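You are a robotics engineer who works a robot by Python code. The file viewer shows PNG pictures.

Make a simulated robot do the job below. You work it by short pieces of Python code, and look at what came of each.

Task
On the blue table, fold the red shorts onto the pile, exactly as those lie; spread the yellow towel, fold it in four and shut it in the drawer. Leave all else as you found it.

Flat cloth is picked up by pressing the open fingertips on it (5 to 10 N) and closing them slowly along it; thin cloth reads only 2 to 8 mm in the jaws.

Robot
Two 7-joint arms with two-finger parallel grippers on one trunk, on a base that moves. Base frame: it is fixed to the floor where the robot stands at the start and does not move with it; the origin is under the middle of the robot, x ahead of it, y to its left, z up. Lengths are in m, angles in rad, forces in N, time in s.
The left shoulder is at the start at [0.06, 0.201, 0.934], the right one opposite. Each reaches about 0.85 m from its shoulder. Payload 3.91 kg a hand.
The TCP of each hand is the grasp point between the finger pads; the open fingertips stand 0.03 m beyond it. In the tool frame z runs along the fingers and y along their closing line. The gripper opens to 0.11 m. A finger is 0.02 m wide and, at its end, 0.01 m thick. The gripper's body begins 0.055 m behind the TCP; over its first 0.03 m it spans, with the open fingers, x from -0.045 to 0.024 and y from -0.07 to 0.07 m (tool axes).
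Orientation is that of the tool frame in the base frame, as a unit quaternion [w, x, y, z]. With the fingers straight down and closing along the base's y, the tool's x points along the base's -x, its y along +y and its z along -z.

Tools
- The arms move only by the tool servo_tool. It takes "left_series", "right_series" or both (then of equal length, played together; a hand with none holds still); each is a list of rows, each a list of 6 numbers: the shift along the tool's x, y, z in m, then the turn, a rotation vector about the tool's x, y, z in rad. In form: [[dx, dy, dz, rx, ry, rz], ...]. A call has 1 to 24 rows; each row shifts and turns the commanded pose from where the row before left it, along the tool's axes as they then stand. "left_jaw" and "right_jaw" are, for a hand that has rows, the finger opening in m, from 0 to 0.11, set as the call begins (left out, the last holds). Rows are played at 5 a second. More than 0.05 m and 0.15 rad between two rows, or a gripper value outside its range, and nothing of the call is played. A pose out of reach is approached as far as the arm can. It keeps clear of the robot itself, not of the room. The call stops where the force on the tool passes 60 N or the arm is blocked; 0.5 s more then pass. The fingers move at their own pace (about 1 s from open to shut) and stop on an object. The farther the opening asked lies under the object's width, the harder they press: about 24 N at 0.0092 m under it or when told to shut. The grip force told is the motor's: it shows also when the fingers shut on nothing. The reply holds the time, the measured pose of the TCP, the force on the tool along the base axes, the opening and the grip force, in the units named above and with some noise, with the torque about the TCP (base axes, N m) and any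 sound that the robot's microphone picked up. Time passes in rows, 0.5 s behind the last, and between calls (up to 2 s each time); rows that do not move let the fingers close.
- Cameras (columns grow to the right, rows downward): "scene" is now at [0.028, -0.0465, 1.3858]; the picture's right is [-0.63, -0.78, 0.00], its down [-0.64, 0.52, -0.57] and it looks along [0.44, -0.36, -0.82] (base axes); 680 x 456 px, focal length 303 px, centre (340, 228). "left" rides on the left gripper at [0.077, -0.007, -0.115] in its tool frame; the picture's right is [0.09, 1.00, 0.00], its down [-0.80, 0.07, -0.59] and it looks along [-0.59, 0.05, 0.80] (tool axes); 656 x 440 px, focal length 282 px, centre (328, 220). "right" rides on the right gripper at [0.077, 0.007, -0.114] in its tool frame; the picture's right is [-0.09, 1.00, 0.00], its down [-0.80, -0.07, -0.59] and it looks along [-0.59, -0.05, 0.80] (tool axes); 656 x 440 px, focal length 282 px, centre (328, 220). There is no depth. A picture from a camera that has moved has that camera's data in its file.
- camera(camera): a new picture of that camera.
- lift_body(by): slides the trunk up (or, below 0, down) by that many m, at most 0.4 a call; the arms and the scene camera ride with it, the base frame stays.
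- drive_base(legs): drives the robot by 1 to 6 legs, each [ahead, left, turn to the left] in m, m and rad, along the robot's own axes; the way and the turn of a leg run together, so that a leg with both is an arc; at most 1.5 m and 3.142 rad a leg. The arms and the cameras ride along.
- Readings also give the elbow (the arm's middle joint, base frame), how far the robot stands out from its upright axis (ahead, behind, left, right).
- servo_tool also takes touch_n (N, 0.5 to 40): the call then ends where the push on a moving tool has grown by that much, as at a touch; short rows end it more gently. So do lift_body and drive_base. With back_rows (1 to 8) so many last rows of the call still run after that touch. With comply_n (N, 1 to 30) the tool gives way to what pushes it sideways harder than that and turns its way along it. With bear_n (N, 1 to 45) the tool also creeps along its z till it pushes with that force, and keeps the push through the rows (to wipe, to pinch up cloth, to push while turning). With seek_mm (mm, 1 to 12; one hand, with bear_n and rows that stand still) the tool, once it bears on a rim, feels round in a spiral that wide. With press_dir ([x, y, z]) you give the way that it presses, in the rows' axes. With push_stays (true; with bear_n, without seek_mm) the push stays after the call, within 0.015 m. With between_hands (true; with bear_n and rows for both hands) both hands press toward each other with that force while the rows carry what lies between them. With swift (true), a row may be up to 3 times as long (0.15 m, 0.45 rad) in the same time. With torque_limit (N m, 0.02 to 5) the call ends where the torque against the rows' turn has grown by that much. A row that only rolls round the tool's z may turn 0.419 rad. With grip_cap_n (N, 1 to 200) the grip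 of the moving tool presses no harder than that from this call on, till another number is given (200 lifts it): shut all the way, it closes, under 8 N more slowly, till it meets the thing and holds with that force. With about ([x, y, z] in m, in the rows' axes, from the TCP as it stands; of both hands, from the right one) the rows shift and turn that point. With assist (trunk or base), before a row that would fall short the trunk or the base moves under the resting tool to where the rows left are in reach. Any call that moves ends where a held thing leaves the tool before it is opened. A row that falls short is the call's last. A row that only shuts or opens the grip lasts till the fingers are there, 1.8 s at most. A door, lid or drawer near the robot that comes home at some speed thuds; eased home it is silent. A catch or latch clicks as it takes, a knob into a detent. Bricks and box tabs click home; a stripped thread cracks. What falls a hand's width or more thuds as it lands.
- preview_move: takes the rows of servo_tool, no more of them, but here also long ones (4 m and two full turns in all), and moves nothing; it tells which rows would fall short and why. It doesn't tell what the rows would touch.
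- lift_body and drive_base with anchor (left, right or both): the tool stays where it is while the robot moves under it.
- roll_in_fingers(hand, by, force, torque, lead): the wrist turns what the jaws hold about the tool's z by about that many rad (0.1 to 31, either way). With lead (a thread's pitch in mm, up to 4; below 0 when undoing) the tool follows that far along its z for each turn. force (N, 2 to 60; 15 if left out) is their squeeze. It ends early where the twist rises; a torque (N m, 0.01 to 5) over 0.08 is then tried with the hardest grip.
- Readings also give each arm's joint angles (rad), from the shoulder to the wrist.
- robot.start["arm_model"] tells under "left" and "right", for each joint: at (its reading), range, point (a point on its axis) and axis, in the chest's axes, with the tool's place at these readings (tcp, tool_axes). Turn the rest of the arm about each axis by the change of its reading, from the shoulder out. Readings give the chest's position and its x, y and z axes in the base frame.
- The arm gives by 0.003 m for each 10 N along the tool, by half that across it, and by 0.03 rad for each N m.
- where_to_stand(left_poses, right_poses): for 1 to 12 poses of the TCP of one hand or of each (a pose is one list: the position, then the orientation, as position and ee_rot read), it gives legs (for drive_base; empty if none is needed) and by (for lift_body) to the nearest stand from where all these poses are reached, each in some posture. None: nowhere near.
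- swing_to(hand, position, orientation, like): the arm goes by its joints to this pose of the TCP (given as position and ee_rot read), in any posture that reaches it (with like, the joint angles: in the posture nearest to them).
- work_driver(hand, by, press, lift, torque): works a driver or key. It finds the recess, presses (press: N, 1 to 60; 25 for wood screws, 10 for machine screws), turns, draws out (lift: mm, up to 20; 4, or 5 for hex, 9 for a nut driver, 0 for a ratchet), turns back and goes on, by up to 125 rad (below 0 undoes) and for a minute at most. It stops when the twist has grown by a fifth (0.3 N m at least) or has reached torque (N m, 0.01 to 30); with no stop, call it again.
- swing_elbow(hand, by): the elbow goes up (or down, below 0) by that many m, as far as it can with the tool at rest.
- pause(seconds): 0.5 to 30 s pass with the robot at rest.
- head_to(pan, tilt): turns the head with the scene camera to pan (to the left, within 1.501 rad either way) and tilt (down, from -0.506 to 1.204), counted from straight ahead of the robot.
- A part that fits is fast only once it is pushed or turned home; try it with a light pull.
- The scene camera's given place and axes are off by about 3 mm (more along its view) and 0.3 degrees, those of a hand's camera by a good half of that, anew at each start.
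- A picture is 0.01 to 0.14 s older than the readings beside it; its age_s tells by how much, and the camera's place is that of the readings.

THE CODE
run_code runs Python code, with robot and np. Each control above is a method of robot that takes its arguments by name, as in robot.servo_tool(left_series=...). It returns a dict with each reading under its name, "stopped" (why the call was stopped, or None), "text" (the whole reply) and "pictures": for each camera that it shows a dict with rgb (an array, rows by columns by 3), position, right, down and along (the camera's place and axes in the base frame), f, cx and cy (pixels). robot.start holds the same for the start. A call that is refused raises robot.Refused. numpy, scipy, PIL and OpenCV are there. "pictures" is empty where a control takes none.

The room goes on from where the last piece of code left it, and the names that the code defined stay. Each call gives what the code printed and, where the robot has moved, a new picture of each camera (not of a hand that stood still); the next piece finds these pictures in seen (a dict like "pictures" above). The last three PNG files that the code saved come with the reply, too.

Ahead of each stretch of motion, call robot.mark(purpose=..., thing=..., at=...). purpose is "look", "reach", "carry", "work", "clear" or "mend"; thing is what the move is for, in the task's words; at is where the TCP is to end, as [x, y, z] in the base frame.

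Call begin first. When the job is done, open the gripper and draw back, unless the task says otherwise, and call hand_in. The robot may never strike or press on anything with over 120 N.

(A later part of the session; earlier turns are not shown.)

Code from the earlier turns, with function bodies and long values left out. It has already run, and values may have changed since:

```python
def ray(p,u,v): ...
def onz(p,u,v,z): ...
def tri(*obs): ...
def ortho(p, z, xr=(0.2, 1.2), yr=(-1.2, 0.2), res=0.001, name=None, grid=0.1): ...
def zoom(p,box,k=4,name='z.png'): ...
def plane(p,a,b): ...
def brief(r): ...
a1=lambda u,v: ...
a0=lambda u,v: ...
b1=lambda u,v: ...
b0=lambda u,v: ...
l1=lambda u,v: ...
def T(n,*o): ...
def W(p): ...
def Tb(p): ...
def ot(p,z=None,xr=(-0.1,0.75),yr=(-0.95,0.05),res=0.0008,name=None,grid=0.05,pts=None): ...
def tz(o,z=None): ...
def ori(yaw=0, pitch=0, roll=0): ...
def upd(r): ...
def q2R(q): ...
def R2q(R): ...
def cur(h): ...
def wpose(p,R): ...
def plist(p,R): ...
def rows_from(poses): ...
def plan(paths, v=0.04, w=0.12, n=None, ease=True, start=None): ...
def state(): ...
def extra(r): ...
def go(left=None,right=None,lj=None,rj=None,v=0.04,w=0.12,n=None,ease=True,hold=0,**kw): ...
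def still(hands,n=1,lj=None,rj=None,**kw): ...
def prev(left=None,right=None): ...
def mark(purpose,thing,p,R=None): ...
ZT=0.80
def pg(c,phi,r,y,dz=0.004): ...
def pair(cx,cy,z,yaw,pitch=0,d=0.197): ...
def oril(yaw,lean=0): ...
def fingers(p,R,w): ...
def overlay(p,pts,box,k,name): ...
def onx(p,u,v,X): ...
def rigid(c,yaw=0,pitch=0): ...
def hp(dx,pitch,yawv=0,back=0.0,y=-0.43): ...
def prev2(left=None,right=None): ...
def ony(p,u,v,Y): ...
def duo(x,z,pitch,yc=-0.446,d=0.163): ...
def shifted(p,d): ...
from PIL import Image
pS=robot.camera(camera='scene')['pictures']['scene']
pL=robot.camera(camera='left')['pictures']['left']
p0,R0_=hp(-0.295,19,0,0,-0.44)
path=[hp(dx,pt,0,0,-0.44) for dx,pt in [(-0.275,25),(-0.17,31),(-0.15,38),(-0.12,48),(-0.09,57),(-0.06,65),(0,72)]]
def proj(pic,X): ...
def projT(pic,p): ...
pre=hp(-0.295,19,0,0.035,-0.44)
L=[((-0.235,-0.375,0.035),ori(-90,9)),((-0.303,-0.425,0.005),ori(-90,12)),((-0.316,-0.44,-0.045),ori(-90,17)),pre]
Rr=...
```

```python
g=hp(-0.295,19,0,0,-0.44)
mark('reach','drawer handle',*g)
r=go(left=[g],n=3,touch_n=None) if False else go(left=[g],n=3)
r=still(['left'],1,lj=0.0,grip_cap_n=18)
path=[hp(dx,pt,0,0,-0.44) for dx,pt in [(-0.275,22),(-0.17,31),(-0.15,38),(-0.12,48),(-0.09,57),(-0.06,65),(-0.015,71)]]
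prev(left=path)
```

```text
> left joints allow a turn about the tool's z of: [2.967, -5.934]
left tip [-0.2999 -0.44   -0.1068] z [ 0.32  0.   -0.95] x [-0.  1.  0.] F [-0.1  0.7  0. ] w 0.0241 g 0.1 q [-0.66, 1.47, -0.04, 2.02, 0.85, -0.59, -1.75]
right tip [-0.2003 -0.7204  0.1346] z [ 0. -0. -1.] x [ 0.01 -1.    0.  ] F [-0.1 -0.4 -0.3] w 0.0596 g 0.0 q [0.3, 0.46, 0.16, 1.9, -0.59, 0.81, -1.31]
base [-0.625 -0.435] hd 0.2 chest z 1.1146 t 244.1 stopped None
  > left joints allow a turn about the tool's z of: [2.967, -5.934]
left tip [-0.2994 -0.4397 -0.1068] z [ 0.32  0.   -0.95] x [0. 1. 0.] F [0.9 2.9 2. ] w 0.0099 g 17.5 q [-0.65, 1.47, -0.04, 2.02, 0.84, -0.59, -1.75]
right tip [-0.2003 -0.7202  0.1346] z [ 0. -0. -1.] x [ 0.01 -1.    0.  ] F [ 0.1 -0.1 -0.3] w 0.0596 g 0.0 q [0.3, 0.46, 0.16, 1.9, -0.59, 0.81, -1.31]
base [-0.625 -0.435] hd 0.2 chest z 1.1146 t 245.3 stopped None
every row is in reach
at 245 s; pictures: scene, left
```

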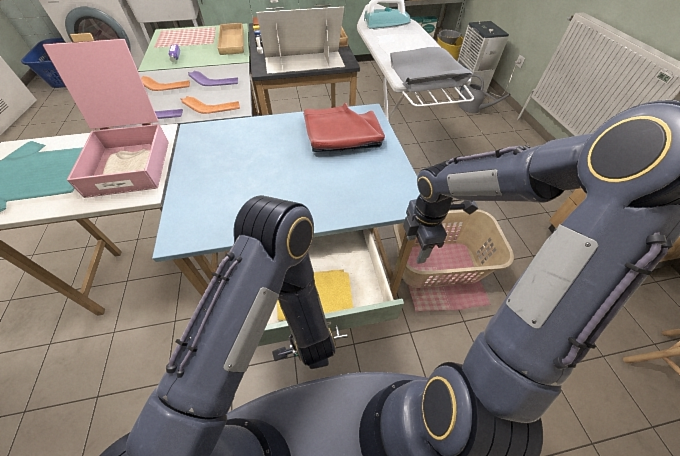

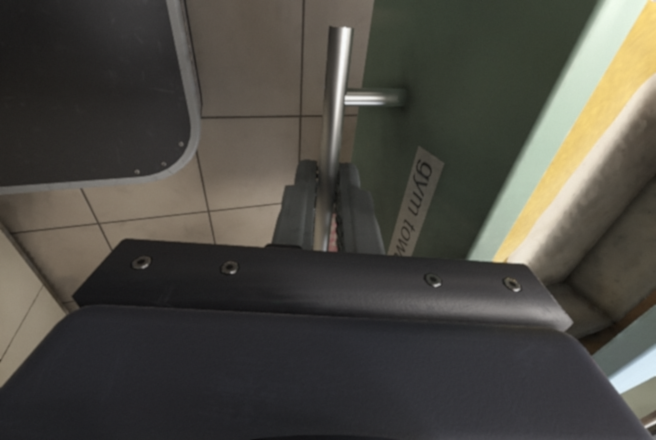

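```python
mark('work','drawer',*hp(0,72,0,0,-0.44))
r=go(left=path,v=0.022,w=0.09)
if not r['stopped']:
    r=go(left=[hp(0.004,72,0,0,-0.44)],n=6,ease=False,touch_n=7)
p,R=cur('left');print('bar at',p-0.016*R[:,2])
```

```text
> left joints allow a turn about the tool's z of: [1.745, -5.76]
left tip [-0.0106 -0.4397 -0.0983] z [ 0.94  0.   -0.33] x [-0.  1. -0.] F [-2.3  3.9  0.2] w 0.0099 g 16.9 q [-0.52, 1.84, -0.32, 1.31, 0.61, -1.08, -1.66]
right tip [-0.2001 -0.7201  0.1345] z [ 0. -0. -1.] x [ 0.01 -1.    0.  ] F [-0.1 -0.3 -0.6] w 0.0596 g 0.0 q [0.3, 0.46, 0.16, 1.91, -0.59, 0.81, -1.31]
base [-0.625 -0.435] hd 0.2 chest z 1.1147 t 248.9 stopped None
  > left joints allow a turn about the tool's z of: [1.571, -5.585]
  > heard: thud
  > stopped in row 6 (left hand): the force on the tool changed by as much as was asked; the commanded pose now lies on the row's line, as far along as the tool got
left tip [ 0.003  -0.4397 -0.0982] z [ 0.95  0.   -0.32] x [-0.  1. -0.] F [-1.2  3.3  0.3] w 0.0099 g 17.1 q [-0.51, 1.85, -0.33, 1.25, 0.62, -1.05, -1.68]
right tip [-0.2001 -0.7202  0.1345] z [ 0. -0. -1.] x [ 0.01 -1.    0.  ] F [ 0.2 -0.3 -0.1] w 0.0596 g 0.1 q [0.3, 0.46, 0.16, 1.91, -0.59, 0.81, -1.31]
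base [-0.625 -0.435] hd 0.2 chest z 1.1148 t 250.8 stopped stopped in row 6 (left hand): the force on the tool changed by as much as was asked; the commanded pose now lies on the row's line, as far along as the tool got
bar at [-0.01218504 -0.43968904 -0.0931359 ]
at 251 s; pictures: scene, left
```

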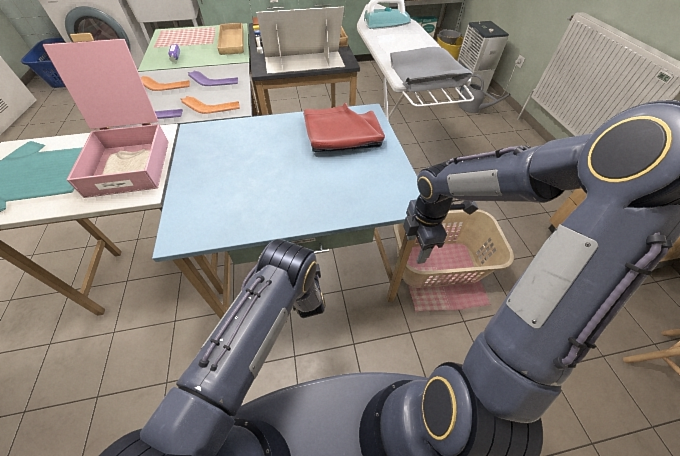

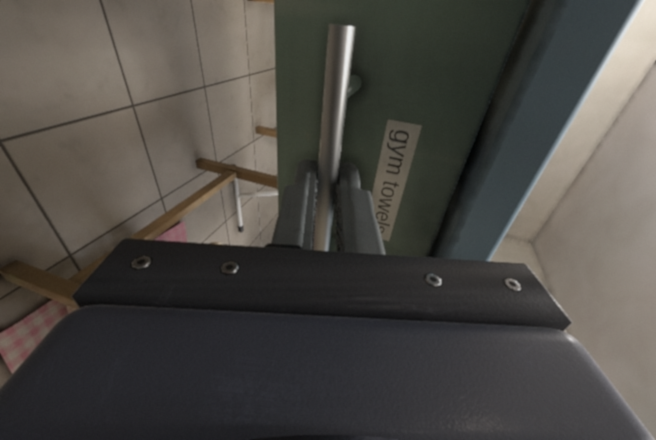

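```python
p,R=cur('left')
end=((-0.16,-0.42,-0.035),ori(-90,52))
L=[(p-0.05*R[:,2],R),end]
prev(left=L)
mark('clear','drawer handle',*end)
r=still(['left'],1,lj=0.045)
r=go(left=L,v=0.03)
```

```text
every row is in reach
  > left joints allow a turn about the tool's z of: [1.571, -5.585]
left tip [ 0.0036 -0.4401 -0.096 ] z [ 0.95  0.   -0.31] x [-0.  1.  0.] F [-0.1  1.   0.1] w 0.0449 g 0.1 q [-0.51, 1.85, -0.33, 1.25, 0.62, -1.06, -1.68]
right tip [-0.2002 -0.7202  0.1345] z [ 0. -0. -1.] x [ 0.01 -1.    0.  ] F [ 0.1 -0.1 -0.3] w 0.0596 g 0.1 q [0.3, 0.46, 0.16, 1.91, -0.59, 0.81, -1.31]
base [-0.625 -0.435] hd 0.2 chest z 1.1148 t 252.3 stopped None
  > left joints allow a turn about the tool's z of: [1.92, -6.109]
left tip [-0.1593 -0.4201 -0.0344] z [ 0.79 -0.01 -0.61] x [0.01 1.   0.  ] F [-0.   0.6 -0.1] w 0.0449 g 0.1 q [-0.66, 1.47, -0.18, 1.99, 0.64, -1.06, -1.6]
right tip [-0.2003 -0.7203  0.1345] z [ 0. -0. -1.] x [ 0.01 -1.    0.  ] F [ 0.   0.  -0.2] w 0.0596 g 0.1 q [0.3, 0.46, 0.16, 1.9, -0.59, 0.81, -1.31]
base [-0.625 -0.435] hd 0.2 chest z 1.1144 t 255.0 stopped None
at 255 s; pictures: scene, left
```

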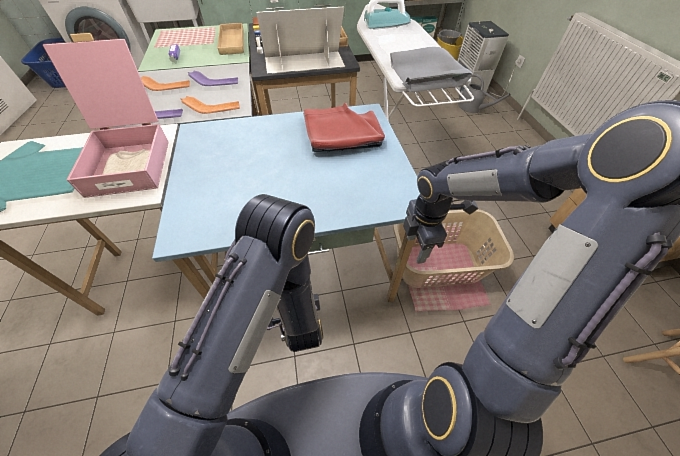

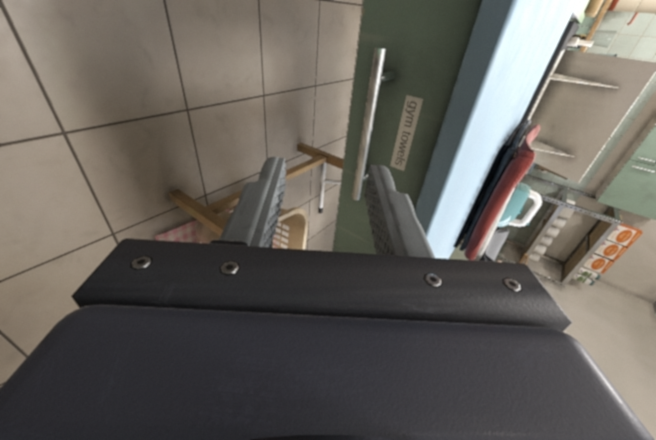

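```python
pS=robot.camera(camera='scene')['pictures']['scene']; pL=robot.camera(camera='left')['pictures']['left']
for X in (-0.010,-0.020):
    print(X,[np.round(projT(pL,p),1).tolist() for p in ([X,-0.365,-0.0915],[X,-0.526,-0.0915])])
print(ony(pL,381,49,-0.365), ony(pL,357,199,-0.526))
s0=robot.start['pictures']['scene']['rgb']
Image.fromarray(s0).resize((1360,912),Image.LANCZOS).save('/tmp/start_big.png')
Image.fromarray(pS['rgb']).resize((1360,912),Image.LANCZOS).save('/tmp/end_big.png')
Image.fromarray(pS['rgb']).crop((285,85,405,175)).resize((960,720),Image.LANCZOS).save('/tmp/end_pile.png')
```

```text
-0.01 [[384.7, 46.5], [358.5, 198.0]]
-0.02 [[379.2, 46.8], [354.0, 201.2]]
[-0.035 -0.365 -0.081] [-0.013 -0.526 -0.092]
at 255 s; pictures: start_big.png, end_big.png, end_pile.png
```

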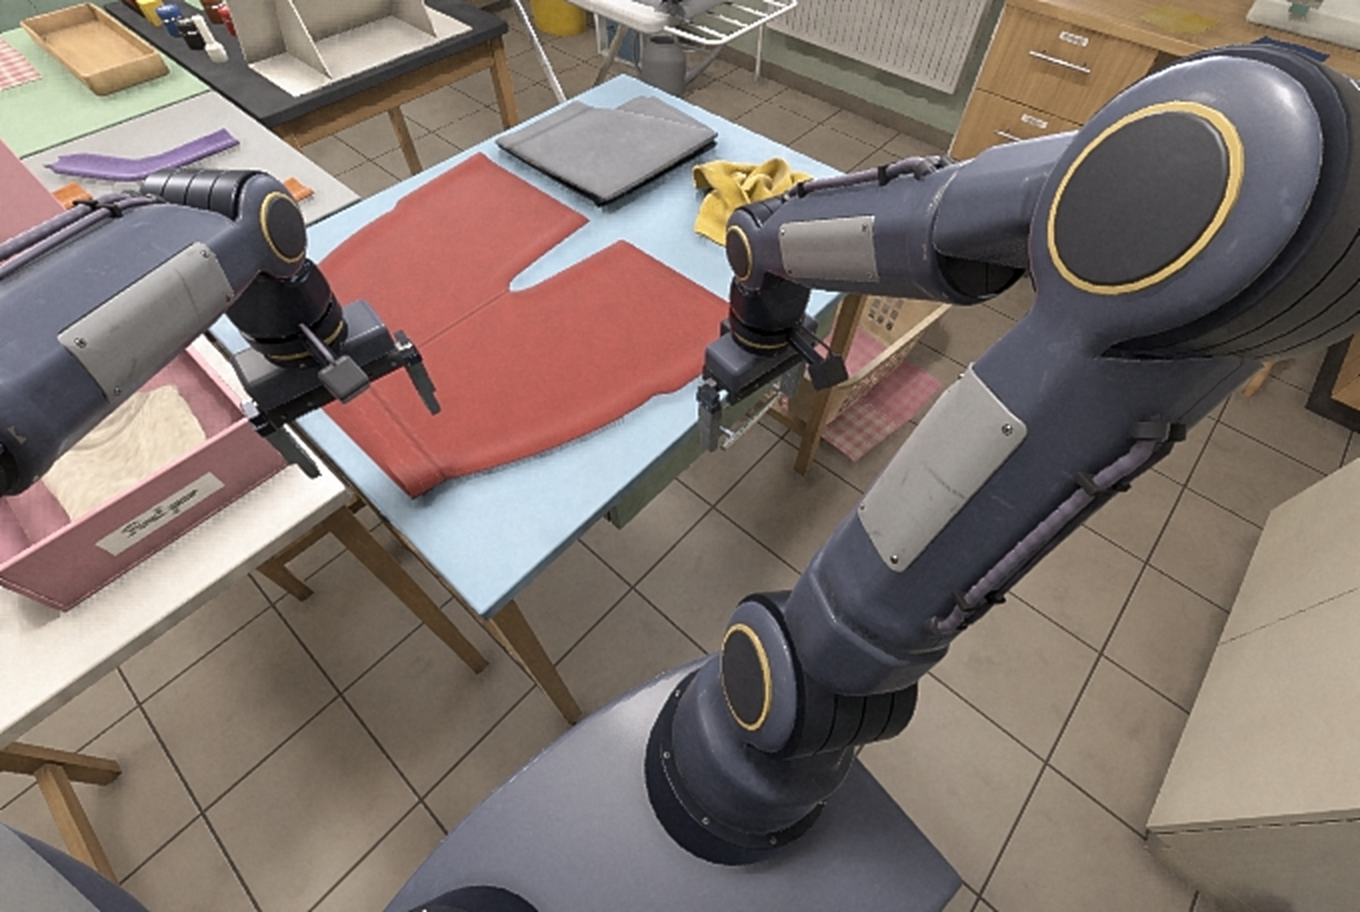

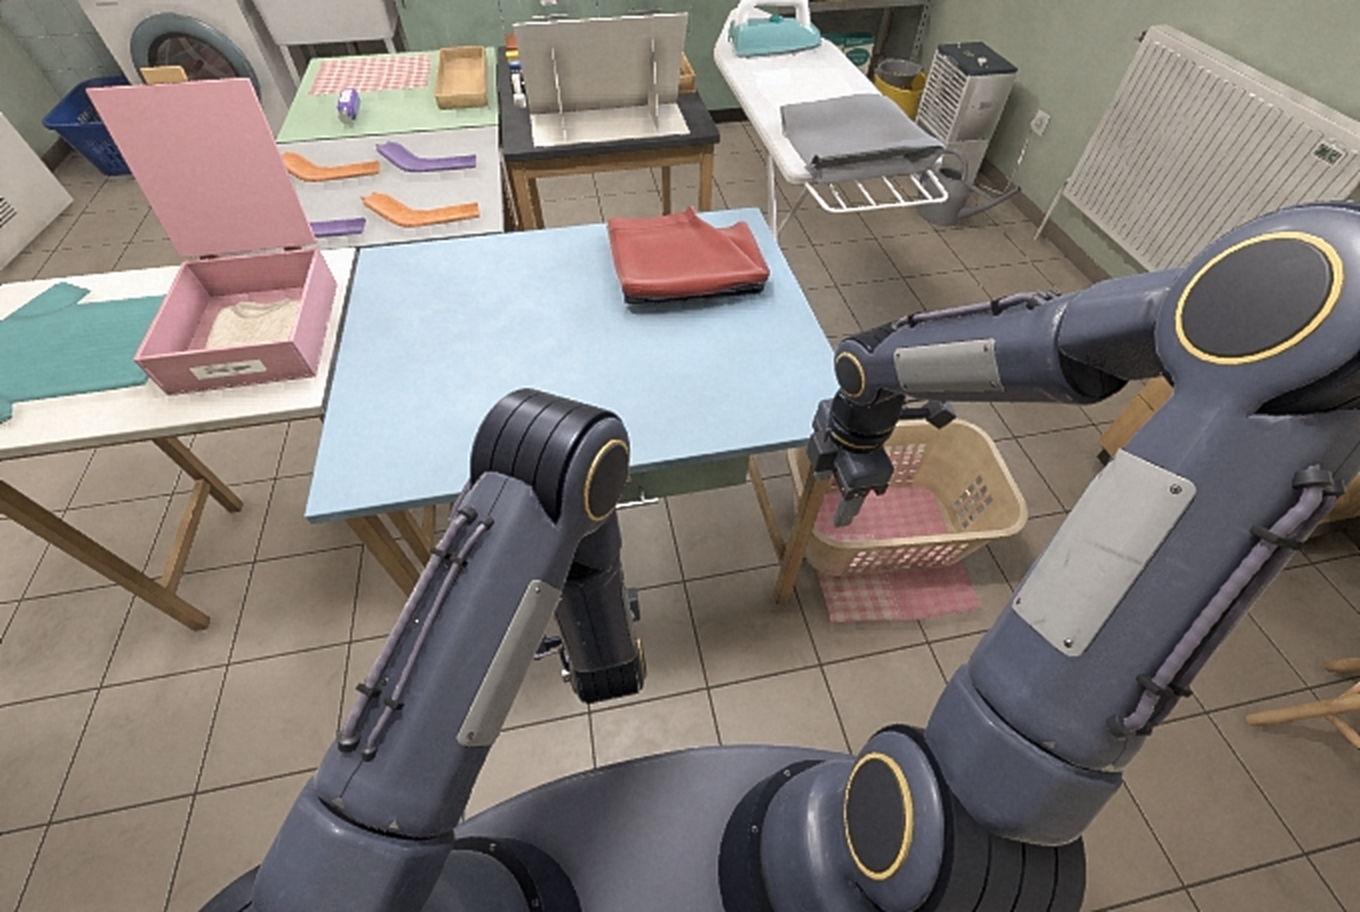

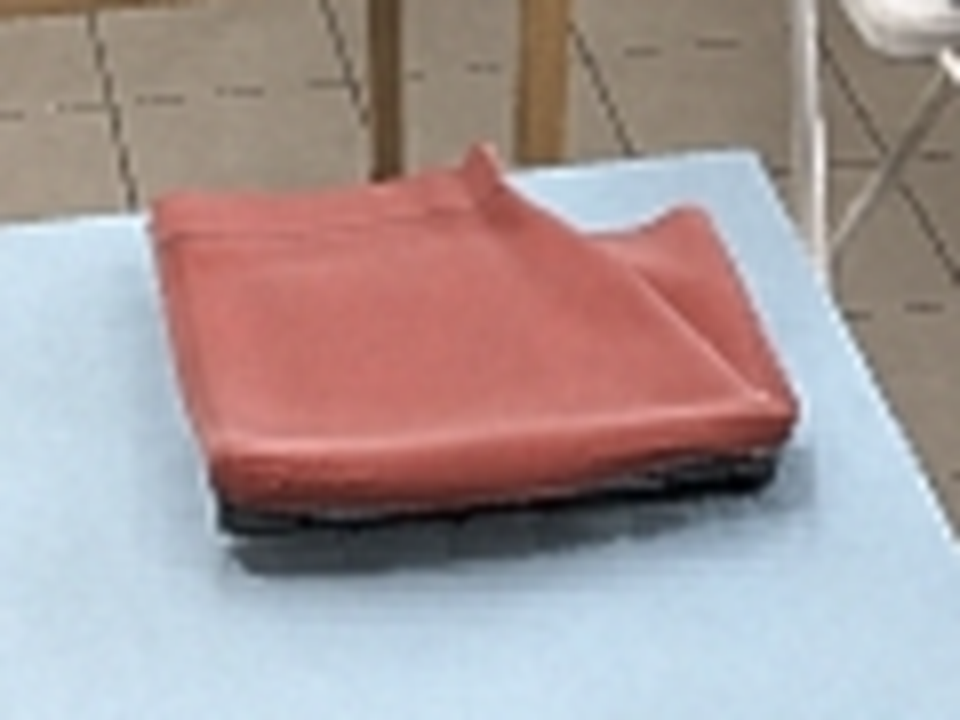

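```python
overlay(pL,[[-0.010,-0.365,-0.0915],[-0.010,-0.445,-0.0915],[-0.010,-0.526,-0.0915]],(320,20,480,230),5,'/tmp/bar_l.png')
overlay(pS,[[-0.010,-0.526,-0.0915],[0.021,-0.68,-0.03],[0.021,-0.68,-0.13]],(295,215,395,270),9,'/tmp/bar_s.png')
```

```text
at 255 s; pictures: bar_l.png, bar_s.png
```

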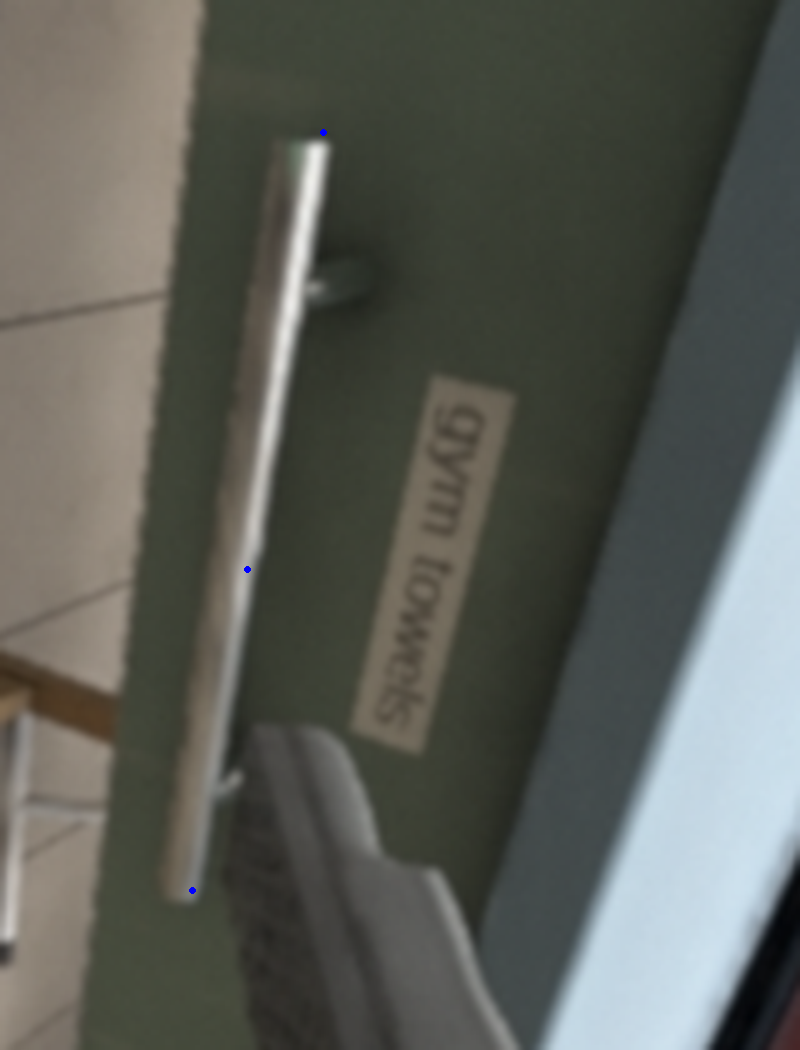

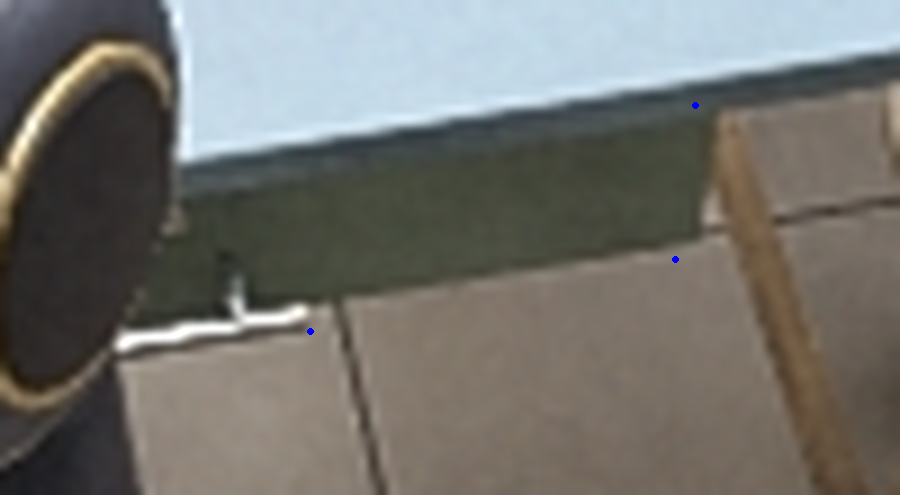

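Request:
hand_in()

```text
Handed in.
```

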